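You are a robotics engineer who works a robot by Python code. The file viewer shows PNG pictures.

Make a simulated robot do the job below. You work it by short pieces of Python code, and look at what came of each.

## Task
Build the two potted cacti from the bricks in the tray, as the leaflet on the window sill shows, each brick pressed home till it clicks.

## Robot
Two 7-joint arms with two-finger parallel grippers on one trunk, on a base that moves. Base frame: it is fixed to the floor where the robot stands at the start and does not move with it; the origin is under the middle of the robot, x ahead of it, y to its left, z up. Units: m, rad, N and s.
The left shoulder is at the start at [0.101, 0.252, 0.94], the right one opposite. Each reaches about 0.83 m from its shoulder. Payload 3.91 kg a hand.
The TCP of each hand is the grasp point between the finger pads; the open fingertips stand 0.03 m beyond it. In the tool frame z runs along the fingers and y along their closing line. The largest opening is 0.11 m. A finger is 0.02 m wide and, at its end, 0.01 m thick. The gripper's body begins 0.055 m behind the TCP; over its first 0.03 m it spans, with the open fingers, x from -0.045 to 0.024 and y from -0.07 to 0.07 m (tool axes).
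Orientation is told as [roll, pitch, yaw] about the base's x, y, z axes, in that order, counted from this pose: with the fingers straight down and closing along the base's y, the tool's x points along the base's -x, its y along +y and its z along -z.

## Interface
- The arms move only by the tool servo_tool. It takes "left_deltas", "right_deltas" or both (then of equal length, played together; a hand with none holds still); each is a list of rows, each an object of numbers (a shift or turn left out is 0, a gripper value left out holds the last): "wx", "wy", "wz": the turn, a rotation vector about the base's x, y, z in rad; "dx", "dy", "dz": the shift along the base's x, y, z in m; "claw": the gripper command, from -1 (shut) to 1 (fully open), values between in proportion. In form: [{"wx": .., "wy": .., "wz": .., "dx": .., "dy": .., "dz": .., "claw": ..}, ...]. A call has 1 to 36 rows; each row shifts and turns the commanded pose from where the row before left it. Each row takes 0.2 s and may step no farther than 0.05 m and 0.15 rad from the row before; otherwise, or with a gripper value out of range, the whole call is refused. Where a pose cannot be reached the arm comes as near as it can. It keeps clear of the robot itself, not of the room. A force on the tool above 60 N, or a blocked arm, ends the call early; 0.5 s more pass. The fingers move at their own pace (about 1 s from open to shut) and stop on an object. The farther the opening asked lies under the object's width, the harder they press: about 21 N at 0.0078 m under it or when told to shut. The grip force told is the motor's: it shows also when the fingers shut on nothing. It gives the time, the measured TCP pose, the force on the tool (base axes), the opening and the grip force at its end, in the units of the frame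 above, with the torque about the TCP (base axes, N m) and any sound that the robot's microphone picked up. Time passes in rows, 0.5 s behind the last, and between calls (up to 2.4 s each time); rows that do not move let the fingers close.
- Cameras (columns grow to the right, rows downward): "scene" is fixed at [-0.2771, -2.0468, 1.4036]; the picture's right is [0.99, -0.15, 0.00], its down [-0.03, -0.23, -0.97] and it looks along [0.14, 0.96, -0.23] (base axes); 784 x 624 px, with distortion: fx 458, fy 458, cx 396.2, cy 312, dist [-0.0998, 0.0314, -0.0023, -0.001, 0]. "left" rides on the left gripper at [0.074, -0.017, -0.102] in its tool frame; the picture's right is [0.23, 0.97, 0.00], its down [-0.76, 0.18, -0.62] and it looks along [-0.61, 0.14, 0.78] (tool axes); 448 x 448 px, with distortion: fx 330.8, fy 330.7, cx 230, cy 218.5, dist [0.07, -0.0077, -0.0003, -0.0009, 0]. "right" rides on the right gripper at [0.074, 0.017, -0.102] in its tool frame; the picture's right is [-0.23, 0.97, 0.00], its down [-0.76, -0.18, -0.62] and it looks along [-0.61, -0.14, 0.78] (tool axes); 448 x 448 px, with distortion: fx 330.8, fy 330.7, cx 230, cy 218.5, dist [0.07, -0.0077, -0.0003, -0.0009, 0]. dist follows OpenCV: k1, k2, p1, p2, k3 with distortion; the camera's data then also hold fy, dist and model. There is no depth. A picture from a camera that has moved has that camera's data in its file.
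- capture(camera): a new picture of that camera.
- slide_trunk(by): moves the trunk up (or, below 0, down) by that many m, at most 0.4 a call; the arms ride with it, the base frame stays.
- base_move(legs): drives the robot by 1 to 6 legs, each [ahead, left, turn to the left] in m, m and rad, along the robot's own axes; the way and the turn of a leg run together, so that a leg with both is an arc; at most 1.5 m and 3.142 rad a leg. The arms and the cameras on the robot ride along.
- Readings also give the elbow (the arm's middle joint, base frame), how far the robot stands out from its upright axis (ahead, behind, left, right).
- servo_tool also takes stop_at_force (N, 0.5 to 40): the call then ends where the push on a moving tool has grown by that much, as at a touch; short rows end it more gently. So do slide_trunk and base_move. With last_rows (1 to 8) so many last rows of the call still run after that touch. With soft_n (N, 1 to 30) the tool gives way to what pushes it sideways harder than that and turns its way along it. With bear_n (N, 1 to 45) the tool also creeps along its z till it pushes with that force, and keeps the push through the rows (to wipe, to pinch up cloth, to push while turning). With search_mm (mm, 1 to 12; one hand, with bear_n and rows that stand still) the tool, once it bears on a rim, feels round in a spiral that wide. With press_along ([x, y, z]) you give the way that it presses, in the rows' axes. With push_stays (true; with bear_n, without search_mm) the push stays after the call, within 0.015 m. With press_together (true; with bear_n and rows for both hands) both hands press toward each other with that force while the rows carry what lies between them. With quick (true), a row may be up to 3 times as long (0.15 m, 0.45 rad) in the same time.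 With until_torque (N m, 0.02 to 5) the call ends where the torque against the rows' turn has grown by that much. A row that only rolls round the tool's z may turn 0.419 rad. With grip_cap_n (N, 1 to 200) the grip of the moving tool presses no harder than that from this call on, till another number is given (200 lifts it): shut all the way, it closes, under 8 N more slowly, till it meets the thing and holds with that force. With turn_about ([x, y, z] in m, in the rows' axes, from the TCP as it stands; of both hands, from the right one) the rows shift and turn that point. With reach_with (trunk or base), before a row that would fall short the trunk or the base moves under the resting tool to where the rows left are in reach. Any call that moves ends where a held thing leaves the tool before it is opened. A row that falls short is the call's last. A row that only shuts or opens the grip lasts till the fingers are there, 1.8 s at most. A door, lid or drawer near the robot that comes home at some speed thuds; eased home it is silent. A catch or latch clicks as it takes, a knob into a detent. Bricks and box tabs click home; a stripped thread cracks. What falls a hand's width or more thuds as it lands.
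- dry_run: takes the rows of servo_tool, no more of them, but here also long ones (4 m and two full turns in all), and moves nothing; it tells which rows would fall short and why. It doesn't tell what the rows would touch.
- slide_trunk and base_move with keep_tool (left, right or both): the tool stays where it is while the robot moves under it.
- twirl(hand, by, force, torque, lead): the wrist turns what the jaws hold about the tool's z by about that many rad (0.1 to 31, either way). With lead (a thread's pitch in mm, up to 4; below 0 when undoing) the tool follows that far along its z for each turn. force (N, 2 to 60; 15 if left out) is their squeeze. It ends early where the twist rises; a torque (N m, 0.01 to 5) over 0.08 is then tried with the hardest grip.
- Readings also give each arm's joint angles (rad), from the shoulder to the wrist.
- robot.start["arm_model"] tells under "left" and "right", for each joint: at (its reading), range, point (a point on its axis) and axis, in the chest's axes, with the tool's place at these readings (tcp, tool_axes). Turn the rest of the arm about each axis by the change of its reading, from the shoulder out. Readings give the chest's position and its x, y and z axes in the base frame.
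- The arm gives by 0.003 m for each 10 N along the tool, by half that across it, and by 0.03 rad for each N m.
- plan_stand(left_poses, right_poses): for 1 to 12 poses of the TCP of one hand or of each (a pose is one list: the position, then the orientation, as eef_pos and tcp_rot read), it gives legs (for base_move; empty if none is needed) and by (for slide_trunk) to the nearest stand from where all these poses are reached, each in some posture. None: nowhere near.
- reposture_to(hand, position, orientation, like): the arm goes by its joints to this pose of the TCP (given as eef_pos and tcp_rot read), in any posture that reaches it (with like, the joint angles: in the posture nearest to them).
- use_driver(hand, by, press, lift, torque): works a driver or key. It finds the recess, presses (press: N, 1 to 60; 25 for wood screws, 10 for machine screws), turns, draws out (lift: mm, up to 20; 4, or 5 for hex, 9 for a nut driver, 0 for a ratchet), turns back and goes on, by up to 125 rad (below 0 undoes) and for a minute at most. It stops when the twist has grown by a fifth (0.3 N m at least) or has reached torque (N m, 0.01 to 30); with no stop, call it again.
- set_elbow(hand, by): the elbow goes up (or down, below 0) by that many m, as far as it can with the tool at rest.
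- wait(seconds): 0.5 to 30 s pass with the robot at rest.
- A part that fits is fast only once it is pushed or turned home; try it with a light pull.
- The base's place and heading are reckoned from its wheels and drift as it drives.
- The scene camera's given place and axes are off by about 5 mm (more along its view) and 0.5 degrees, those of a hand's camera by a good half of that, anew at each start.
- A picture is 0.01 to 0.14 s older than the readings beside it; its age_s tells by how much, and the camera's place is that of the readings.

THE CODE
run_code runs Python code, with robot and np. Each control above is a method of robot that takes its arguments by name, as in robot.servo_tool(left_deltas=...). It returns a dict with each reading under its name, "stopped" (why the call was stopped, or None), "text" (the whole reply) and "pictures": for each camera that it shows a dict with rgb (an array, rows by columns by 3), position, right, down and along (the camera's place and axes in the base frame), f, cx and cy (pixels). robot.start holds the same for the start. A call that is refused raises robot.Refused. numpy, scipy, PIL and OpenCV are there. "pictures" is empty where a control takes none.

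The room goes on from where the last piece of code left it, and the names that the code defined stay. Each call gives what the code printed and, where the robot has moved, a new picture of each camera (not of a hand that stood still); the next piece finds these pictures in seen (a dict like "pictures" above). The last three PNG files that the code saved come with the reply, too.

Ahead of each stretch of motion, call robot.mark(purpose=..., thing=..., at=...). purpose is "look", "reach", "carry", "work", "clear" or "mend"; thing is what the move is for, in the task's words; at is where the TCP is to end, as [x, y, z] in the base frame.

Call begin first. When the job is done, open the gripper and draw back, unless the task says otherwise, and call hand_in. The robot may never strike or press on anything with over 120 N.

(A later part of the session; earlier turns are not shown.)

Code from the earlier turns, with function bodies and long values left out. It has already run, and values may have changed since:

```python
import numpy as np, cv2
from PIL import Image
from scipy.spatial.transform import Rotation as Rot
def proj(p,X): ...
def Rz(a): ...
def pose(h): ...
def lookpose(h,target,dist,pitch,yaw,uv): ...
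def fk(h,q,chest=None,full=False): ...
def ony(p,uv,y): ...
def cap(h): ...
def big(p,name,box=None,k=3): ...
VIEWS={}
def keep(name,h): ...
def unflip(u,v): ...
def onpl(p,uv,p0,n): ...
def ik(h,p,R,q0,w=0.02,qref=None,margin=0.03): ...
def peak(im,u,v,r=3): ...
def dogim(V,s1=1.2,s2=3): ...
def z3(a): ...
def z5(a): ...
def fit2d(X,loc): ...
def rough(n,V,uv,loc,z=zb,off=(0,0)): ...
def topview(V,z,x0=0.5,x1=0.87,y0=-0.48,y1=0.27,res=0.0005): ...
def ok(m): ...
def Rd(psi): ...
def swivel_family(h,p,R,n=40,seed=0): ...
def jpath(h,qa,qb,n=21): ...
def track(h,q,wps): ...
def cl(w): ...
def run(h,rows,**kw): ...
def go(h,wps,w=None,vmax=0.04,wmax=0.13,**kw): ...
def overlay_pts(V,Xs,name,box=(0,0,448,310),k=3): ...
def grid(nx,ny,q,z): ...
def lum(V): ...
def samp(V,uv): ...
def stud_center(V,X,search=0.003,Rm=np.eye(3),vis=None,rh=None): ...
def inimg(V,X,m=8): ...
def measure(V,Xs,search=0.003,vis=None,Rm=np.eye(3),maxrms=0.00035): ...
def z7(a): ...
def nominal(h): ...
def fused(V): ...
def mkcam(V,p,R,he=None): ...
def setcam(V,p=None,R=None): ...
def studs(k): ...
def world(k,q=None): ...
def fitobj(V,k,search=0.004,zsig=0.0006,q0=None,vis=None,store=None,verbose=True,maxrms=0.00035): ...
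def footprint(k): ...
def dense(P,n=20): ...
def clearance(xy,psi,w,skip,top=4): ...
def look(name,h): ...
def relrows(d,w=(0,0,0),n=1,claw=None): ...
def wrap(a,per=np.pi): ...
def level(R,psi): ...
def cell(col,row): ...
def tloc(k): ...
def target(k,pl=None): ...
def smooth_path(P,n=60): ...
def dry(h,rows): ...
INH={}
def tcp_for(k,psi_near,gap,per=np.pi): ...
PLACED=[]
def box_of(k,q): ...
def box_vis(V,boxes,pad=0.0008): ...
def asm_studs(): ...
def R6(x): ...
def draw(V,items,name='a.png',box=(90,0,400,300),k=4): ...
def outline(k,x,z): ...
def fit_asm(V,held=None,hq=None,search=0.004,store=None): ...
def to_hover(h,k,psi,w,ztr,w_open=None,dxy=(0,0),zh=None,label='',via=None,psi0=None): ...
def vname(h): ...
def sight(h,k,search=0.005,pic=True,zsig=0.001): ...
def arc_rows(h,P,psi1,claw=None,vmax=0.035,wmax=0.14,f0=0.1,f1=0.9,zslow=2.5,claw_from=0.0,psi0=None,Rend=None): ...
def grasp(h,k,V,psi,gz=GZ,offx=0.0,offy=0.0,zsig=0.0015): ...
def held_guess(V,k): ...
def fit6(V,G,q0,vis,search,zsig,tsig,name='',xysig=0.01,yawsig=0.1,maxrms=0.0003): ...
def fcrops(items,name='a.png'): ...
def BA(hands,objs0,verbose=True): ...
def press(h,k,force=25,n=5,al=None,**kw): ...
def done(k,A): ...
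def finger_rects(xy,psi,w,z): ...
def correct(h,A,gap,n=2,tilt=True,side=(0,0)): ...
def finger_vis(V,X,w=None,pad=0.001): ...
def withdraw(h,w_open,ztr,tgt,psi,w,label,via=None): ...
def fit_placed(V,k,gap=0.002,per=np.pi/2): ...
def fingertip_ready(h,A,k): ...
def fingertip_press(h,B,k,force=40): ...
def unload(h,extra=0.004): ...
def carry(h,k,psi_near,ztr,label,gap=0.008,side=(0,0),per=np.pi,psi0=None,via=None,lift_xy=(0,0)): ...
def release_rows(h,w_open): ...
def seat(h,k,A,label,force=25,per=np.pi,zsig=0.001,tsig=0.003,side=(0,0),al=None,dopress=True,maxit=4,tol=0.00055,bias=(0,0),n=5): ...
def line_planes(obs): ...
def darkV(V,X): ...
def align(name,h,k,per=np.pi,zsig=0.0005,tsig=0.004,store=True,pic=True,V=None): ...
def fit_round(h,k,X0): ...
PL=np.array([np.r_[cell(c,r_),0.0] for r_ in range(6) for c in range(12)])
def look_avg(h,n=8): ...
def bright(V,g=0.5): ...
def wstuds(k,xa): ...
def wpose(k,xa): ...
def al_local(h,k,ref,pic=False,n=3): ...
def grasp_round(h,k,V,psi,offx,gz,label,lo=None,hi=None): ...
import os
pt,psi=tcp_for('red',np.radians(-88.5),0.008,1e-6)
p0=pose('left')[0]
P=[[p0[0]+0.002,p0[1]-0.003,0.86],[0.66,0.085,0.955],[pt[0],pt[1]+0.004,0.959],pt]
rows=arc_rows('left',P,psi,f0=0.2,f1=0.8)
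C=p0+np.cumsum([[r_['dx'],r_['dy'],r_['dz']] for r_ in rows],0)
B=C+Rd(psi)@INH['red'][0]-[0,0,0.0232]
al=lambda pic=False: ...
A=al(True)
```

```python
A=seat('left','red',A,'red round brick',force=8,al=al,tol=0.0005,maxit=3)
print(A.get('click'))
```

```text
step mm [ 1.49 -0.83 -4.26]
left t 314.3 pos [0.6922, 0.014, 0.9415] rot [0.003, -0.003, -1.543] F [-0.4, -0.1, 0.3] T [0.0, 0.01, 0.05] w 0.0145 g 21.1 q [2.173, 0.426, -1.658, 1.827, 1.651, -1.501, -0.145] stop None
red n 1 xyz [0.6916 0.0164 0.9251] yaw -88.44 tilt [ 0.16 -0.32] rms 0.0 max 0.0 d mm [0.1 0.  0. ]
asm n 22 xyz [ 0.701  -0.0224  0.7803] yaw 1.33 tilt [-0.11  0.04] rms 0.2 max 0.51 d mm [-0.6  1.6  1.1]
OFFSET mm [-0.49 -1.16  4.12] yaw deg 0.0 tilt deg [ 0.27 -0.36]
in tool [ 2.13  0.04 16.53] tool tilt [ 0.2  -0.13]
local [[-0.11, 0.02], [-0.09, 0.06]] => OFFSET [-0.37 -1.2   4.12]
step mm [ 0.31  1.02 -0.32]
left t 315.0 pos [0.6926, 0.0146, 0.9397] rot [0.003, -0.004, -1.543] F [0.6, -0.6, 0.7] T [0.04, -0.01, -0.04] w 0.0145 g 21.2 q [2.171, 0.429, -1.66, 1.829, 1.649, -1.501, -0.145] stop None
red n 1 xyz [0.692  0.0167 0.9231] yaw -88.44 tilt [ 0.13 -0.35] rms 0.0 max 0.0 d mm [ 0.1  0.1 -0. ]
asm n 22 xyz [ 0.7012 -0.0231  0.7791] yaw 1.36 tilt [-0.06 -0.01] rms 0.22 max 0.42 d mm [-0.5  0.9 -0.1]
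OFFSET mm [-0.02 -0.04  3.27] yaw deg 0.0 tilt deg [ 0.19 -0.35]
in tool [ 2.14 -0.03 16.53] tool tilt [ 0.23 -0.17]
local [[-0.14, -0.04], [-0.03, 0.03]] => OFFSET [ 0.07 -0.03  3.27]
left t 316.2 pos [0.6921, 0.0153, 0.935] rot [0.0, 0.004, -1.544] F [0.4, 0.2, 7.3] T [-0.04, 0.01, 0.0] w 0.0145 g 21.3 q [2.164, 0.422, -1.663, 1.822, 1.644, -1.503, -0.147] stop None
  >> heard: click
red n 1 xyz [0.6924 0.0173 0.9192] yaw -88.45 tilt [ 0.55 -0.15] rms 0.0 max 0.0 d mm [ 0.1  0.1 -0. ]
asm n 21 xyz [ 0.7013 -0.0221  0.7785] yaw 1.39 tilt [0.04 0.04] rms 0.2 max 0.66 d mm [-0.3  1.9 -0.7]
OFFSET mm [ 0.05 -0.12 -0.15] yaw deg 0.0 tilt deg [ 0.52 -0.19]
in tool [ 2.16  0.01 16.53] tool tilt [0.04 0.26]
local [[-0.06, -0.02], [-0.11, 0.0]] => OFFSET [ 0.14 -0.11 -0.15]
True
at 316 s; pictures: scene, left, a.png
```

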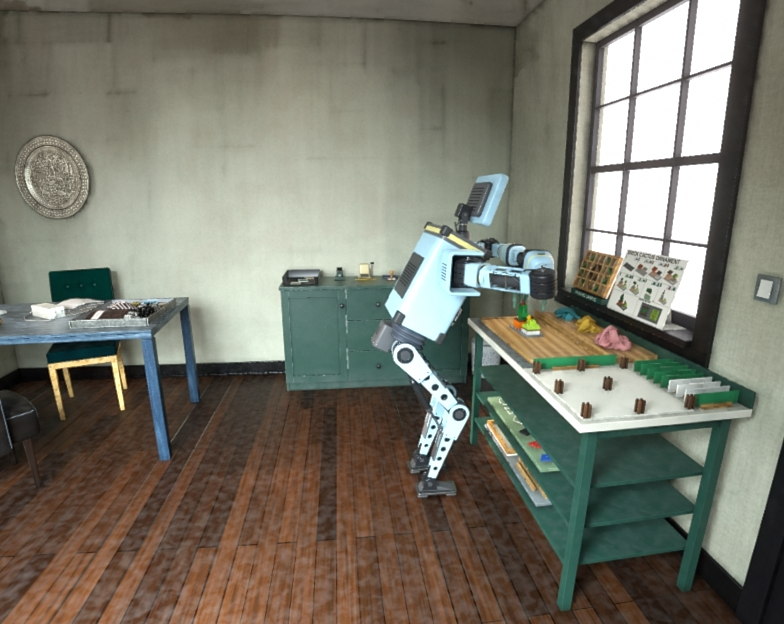

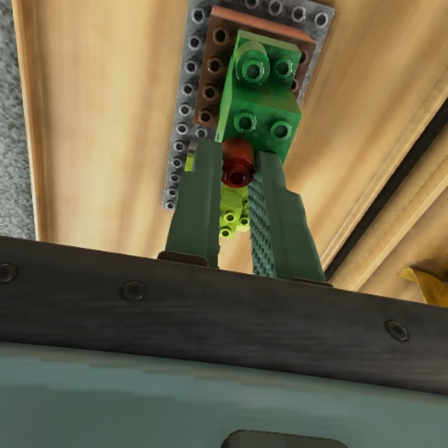

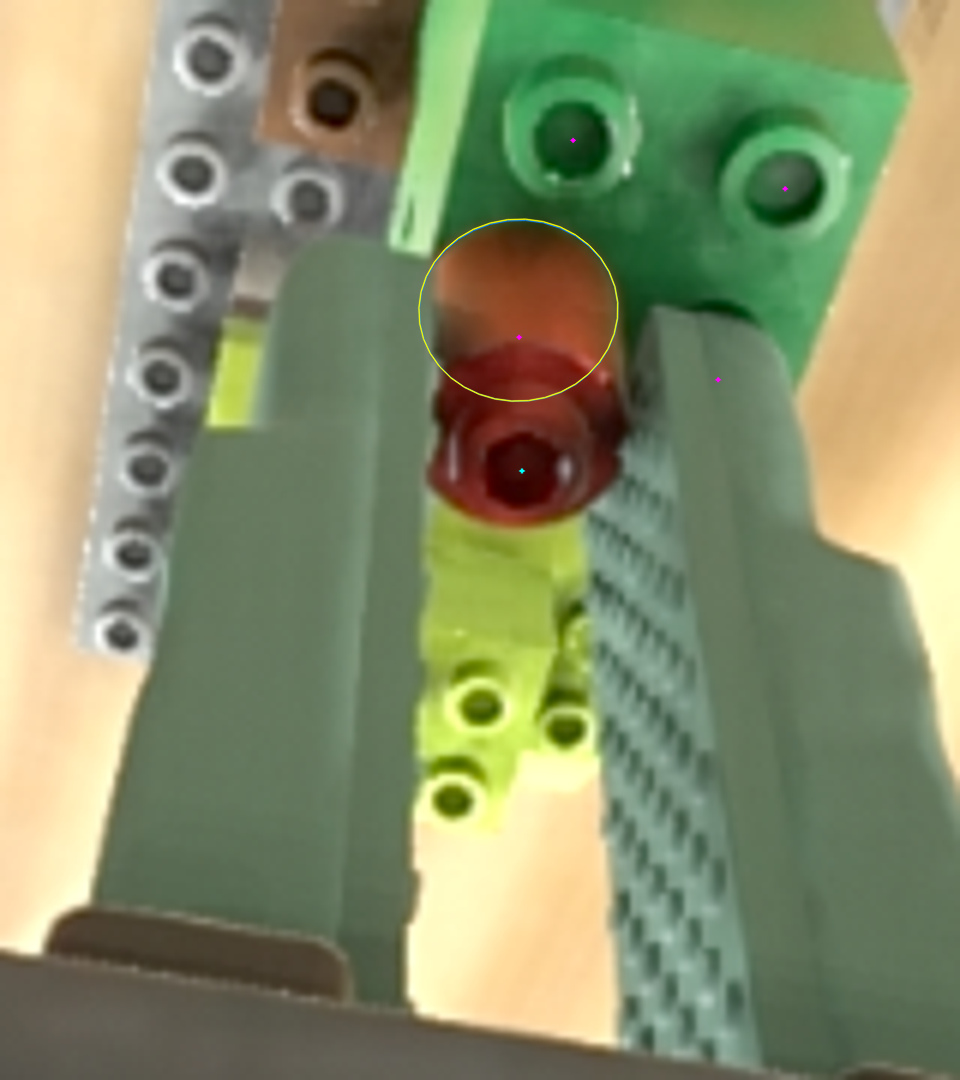

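```python
done('red',A)
V0=A['V']; xa=A['xa']
pts=np.vstack([PL[[0,11,60,71]]@R6(xa).T+xa[:3]]+[wstuds(k,xa) for k in('red','yel','c1','c2')])
for tg,ps,pit in (([0.57,0.05,1.02],-12,0),([0.57,0.05,1.02],-12,-15),([0.56,0.07,1.0],-20,-25),([0.55,0.10,1.0],-30,-28),([0.55,0.03,1.0],-5,-25)):
    Rr=Rz(np.radians(ps))@Rot.from_rotvec([0,np.radians(pit),0]).as_matrix()@Rd(0)
    Vt=dict(V0); Vt.update(mkcam(V0,np.array(tg),Rr))
    print(tg,ps,pit,np.round(proj(Vt,pts)).astype(int).tolist())
```

```text
[0.57, 0.05, 1.02] -12 0 [[244, 142], [85, 142], [242, 201], [103, 201], [191, 251], [115, 210], [229, 222], [178, 222]]
[0.57, 0.05, 1.02] -12 -15 [[260, 78], [89, 72], [255, 140], [113, 135], [200, 203], [125, 153], [239, 172], [188, 170]]
[0.56, 0.07, 1.0] -20 -25 [[265, 52], [93, 65], [269, 116], [128, 122], [203, 200], [132, 149], [243, 163], [192, 164]]
[0.55, 0.1, 1.0] -30 -28 [[258, 52], [108, 85], [276, 111], [148, 131], [206, 202], [146, 159], [242, 163], [197, 168]]
[0.55, 0.03, 1.0] -5 -25 [[276, 66], [91, 35], [261, 124], [112, 101], [208, 201], [130, 136], [247, 170], [196, 163]]
at 316 s; pictures: none, as the robot has not moved
```

```python
h='left'; tgt=np.array([0.56,0.04,1.02]); ps=np.radians(-12)
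Rend=Rz(ps)@Rot.from_rotvec([0,np.radians(-12),0]).as_matrix()@Rd(0)
robot.mark(purpose='clear',thing='the finished cacti',at=[float(v) for v in tgt])
run(h,release_rows(h,0.028)); p0=pose(h)[0]
rows=arc_rows(h,[[p0[0],p0[1],0.985],tgt],ps,claw=1.0,f0=0.22,f1=1.0,claw_from=0.3,vmax=0.042,Rend=Rend)
print(len(rows)); assert dry(h,rows); r=run(h,rows)
Vf=look_avg('left',4)
xa,oba=fit_asm(Vf)
Image.fromarray(Vf['rgb'][40:260,60:310].astype(np.uint8)).rotate(180).resize((1250,1100),Image.LANCZOS).save('a.png')
its=[]
for k in PLACED: its.append(('ln',outline(k,wpose(k,xa),'top'),(0,255,255)))
draw(bright(Vf,0.8),[('px',oba[1],(255,0,255))]+[('ln',outline(k,wpose(k,xa),'top'),(0,255,255)) for k in('red','yel','c1','c2','g1','lime','b2','g4')],name='b.png',box=(60,40,310,260),k=5)
```

```text
left t 317.0 pos [0.6929, 0.0148, 0.9365] rot [-0.004, 0.006, -1.545] F [0.8, -0.1, -0.8] T [-0.01, 0.01, -0.01] w 0.0276 g 0.1 q [2.166, 0.424, -1.662, 1.822, 1.648, -1.506, -0.148] stop None
13
left t 320.0 pos [0.5589, 0.0401, 1.0188] rot [0.007, -0.213, -0.212] F [0.0, 0.5, 0.1] T [-0.01, -0.02, 0.0] w 0.1098 g 0.0 q [2.44, 0.552, -1.566, 2.409, 1.719, -1.494, 1.653] stop None
asm n 36 xyz [ 0.701  -0.0226  0.7791] yaw 1.39 tilt [ 0.03 -0.04] rms 0.21 max 0.47 d mm [-0.3 -0.5 -0.1]
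at 320 s; pictures: scene, left, a.png, b.png
```

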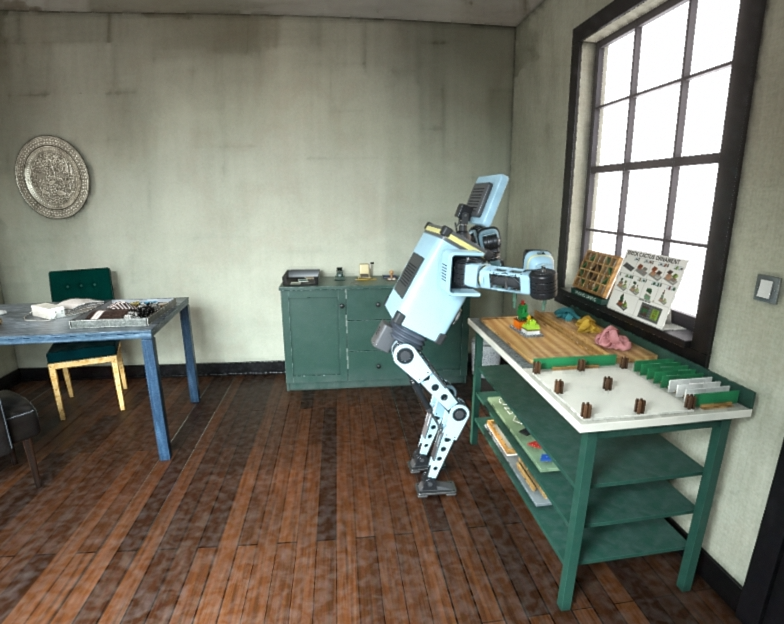

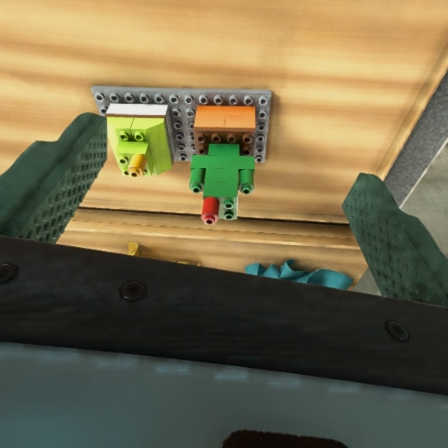

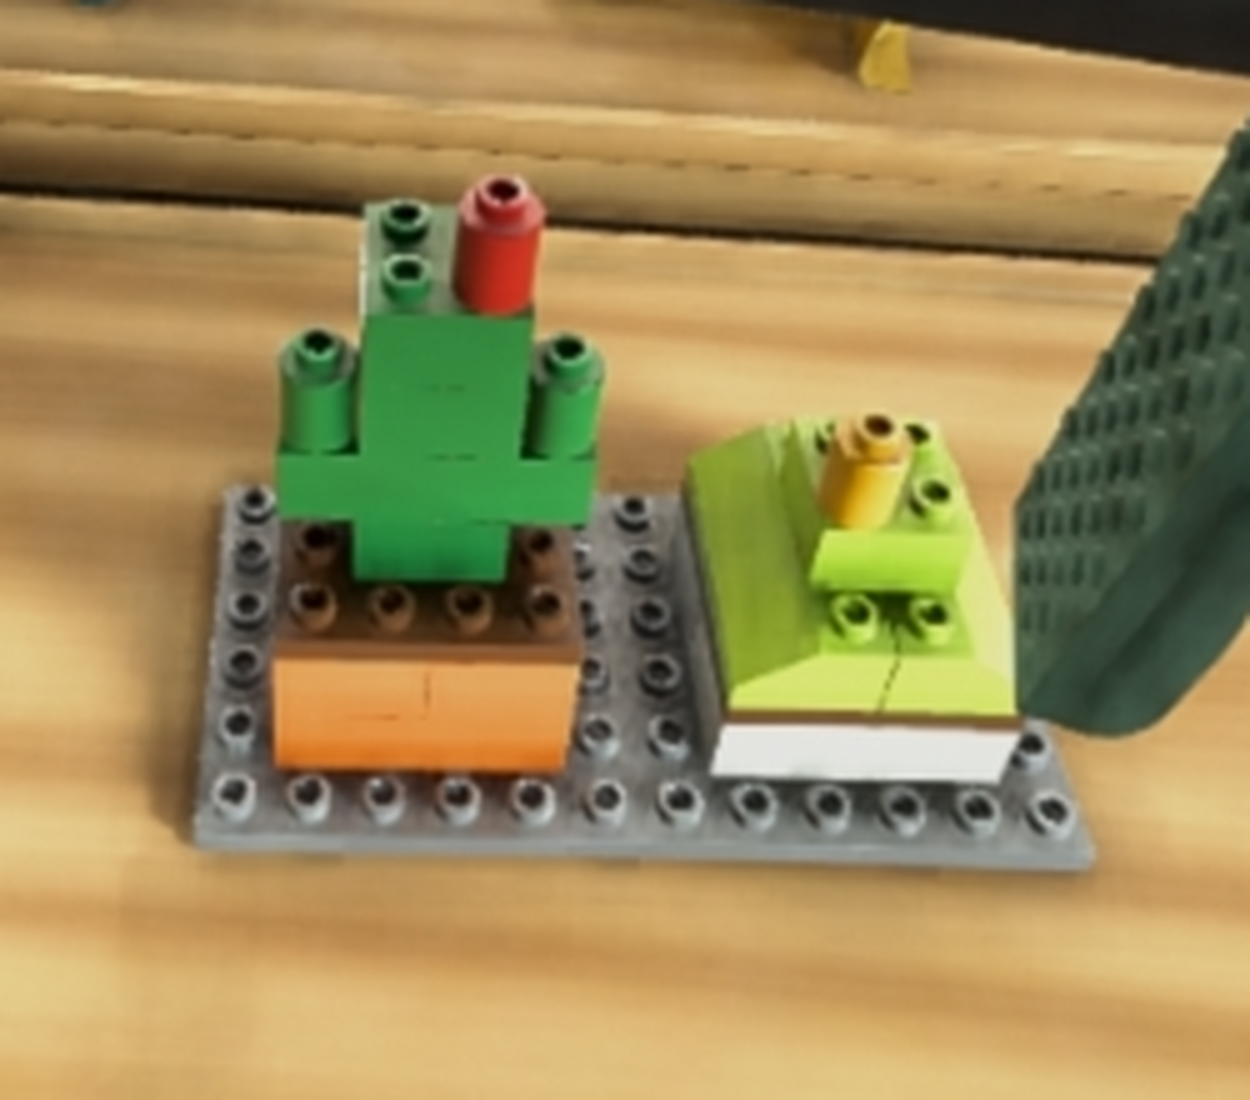

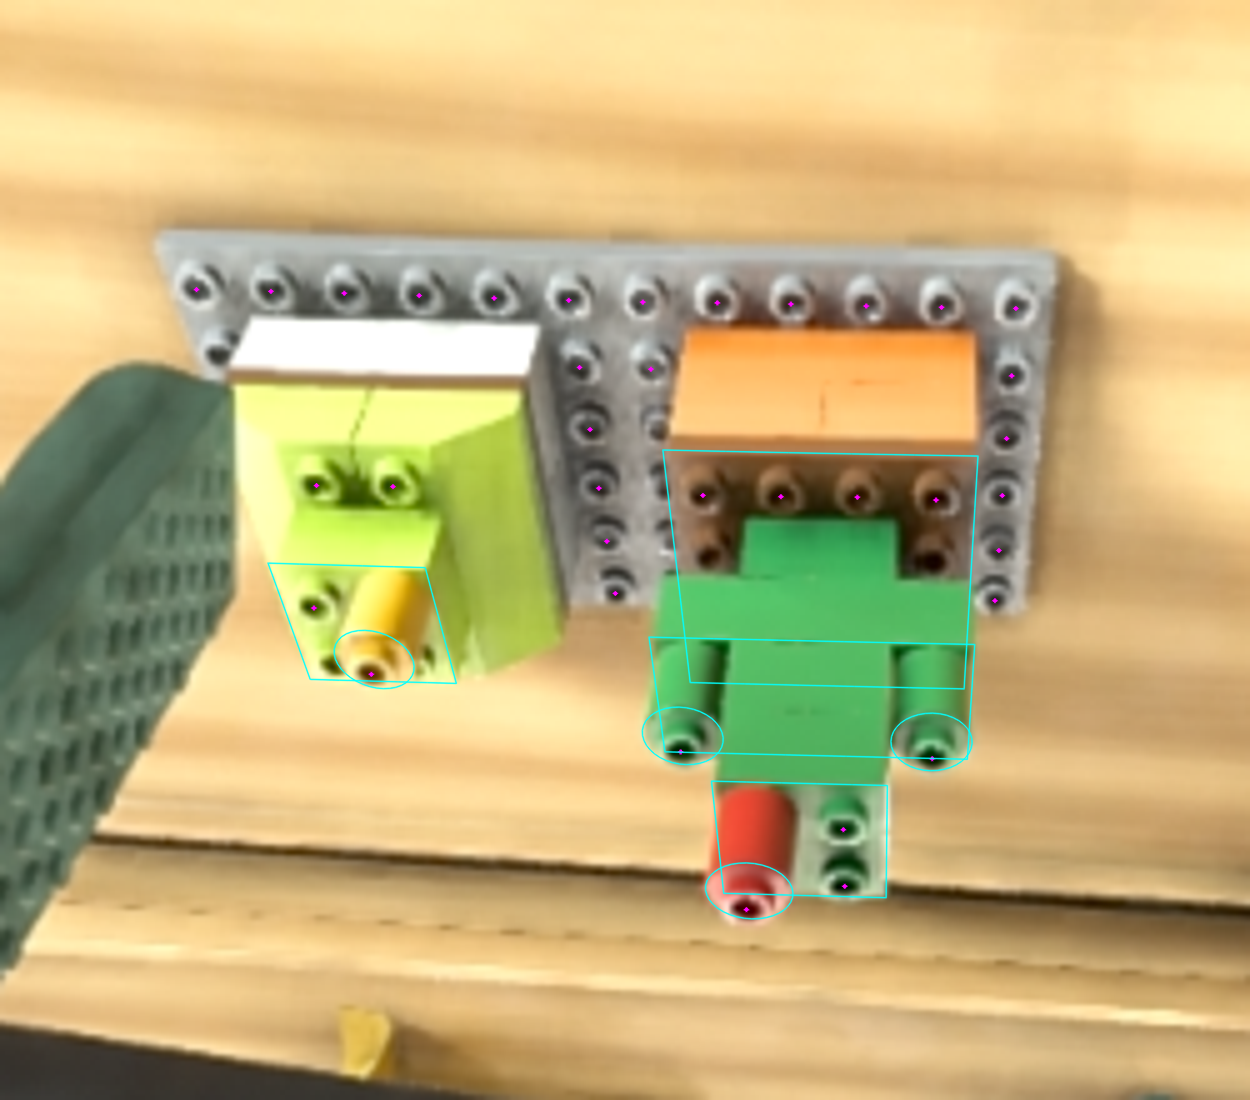

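Request:
hand_in()

```text
Handed in.
```

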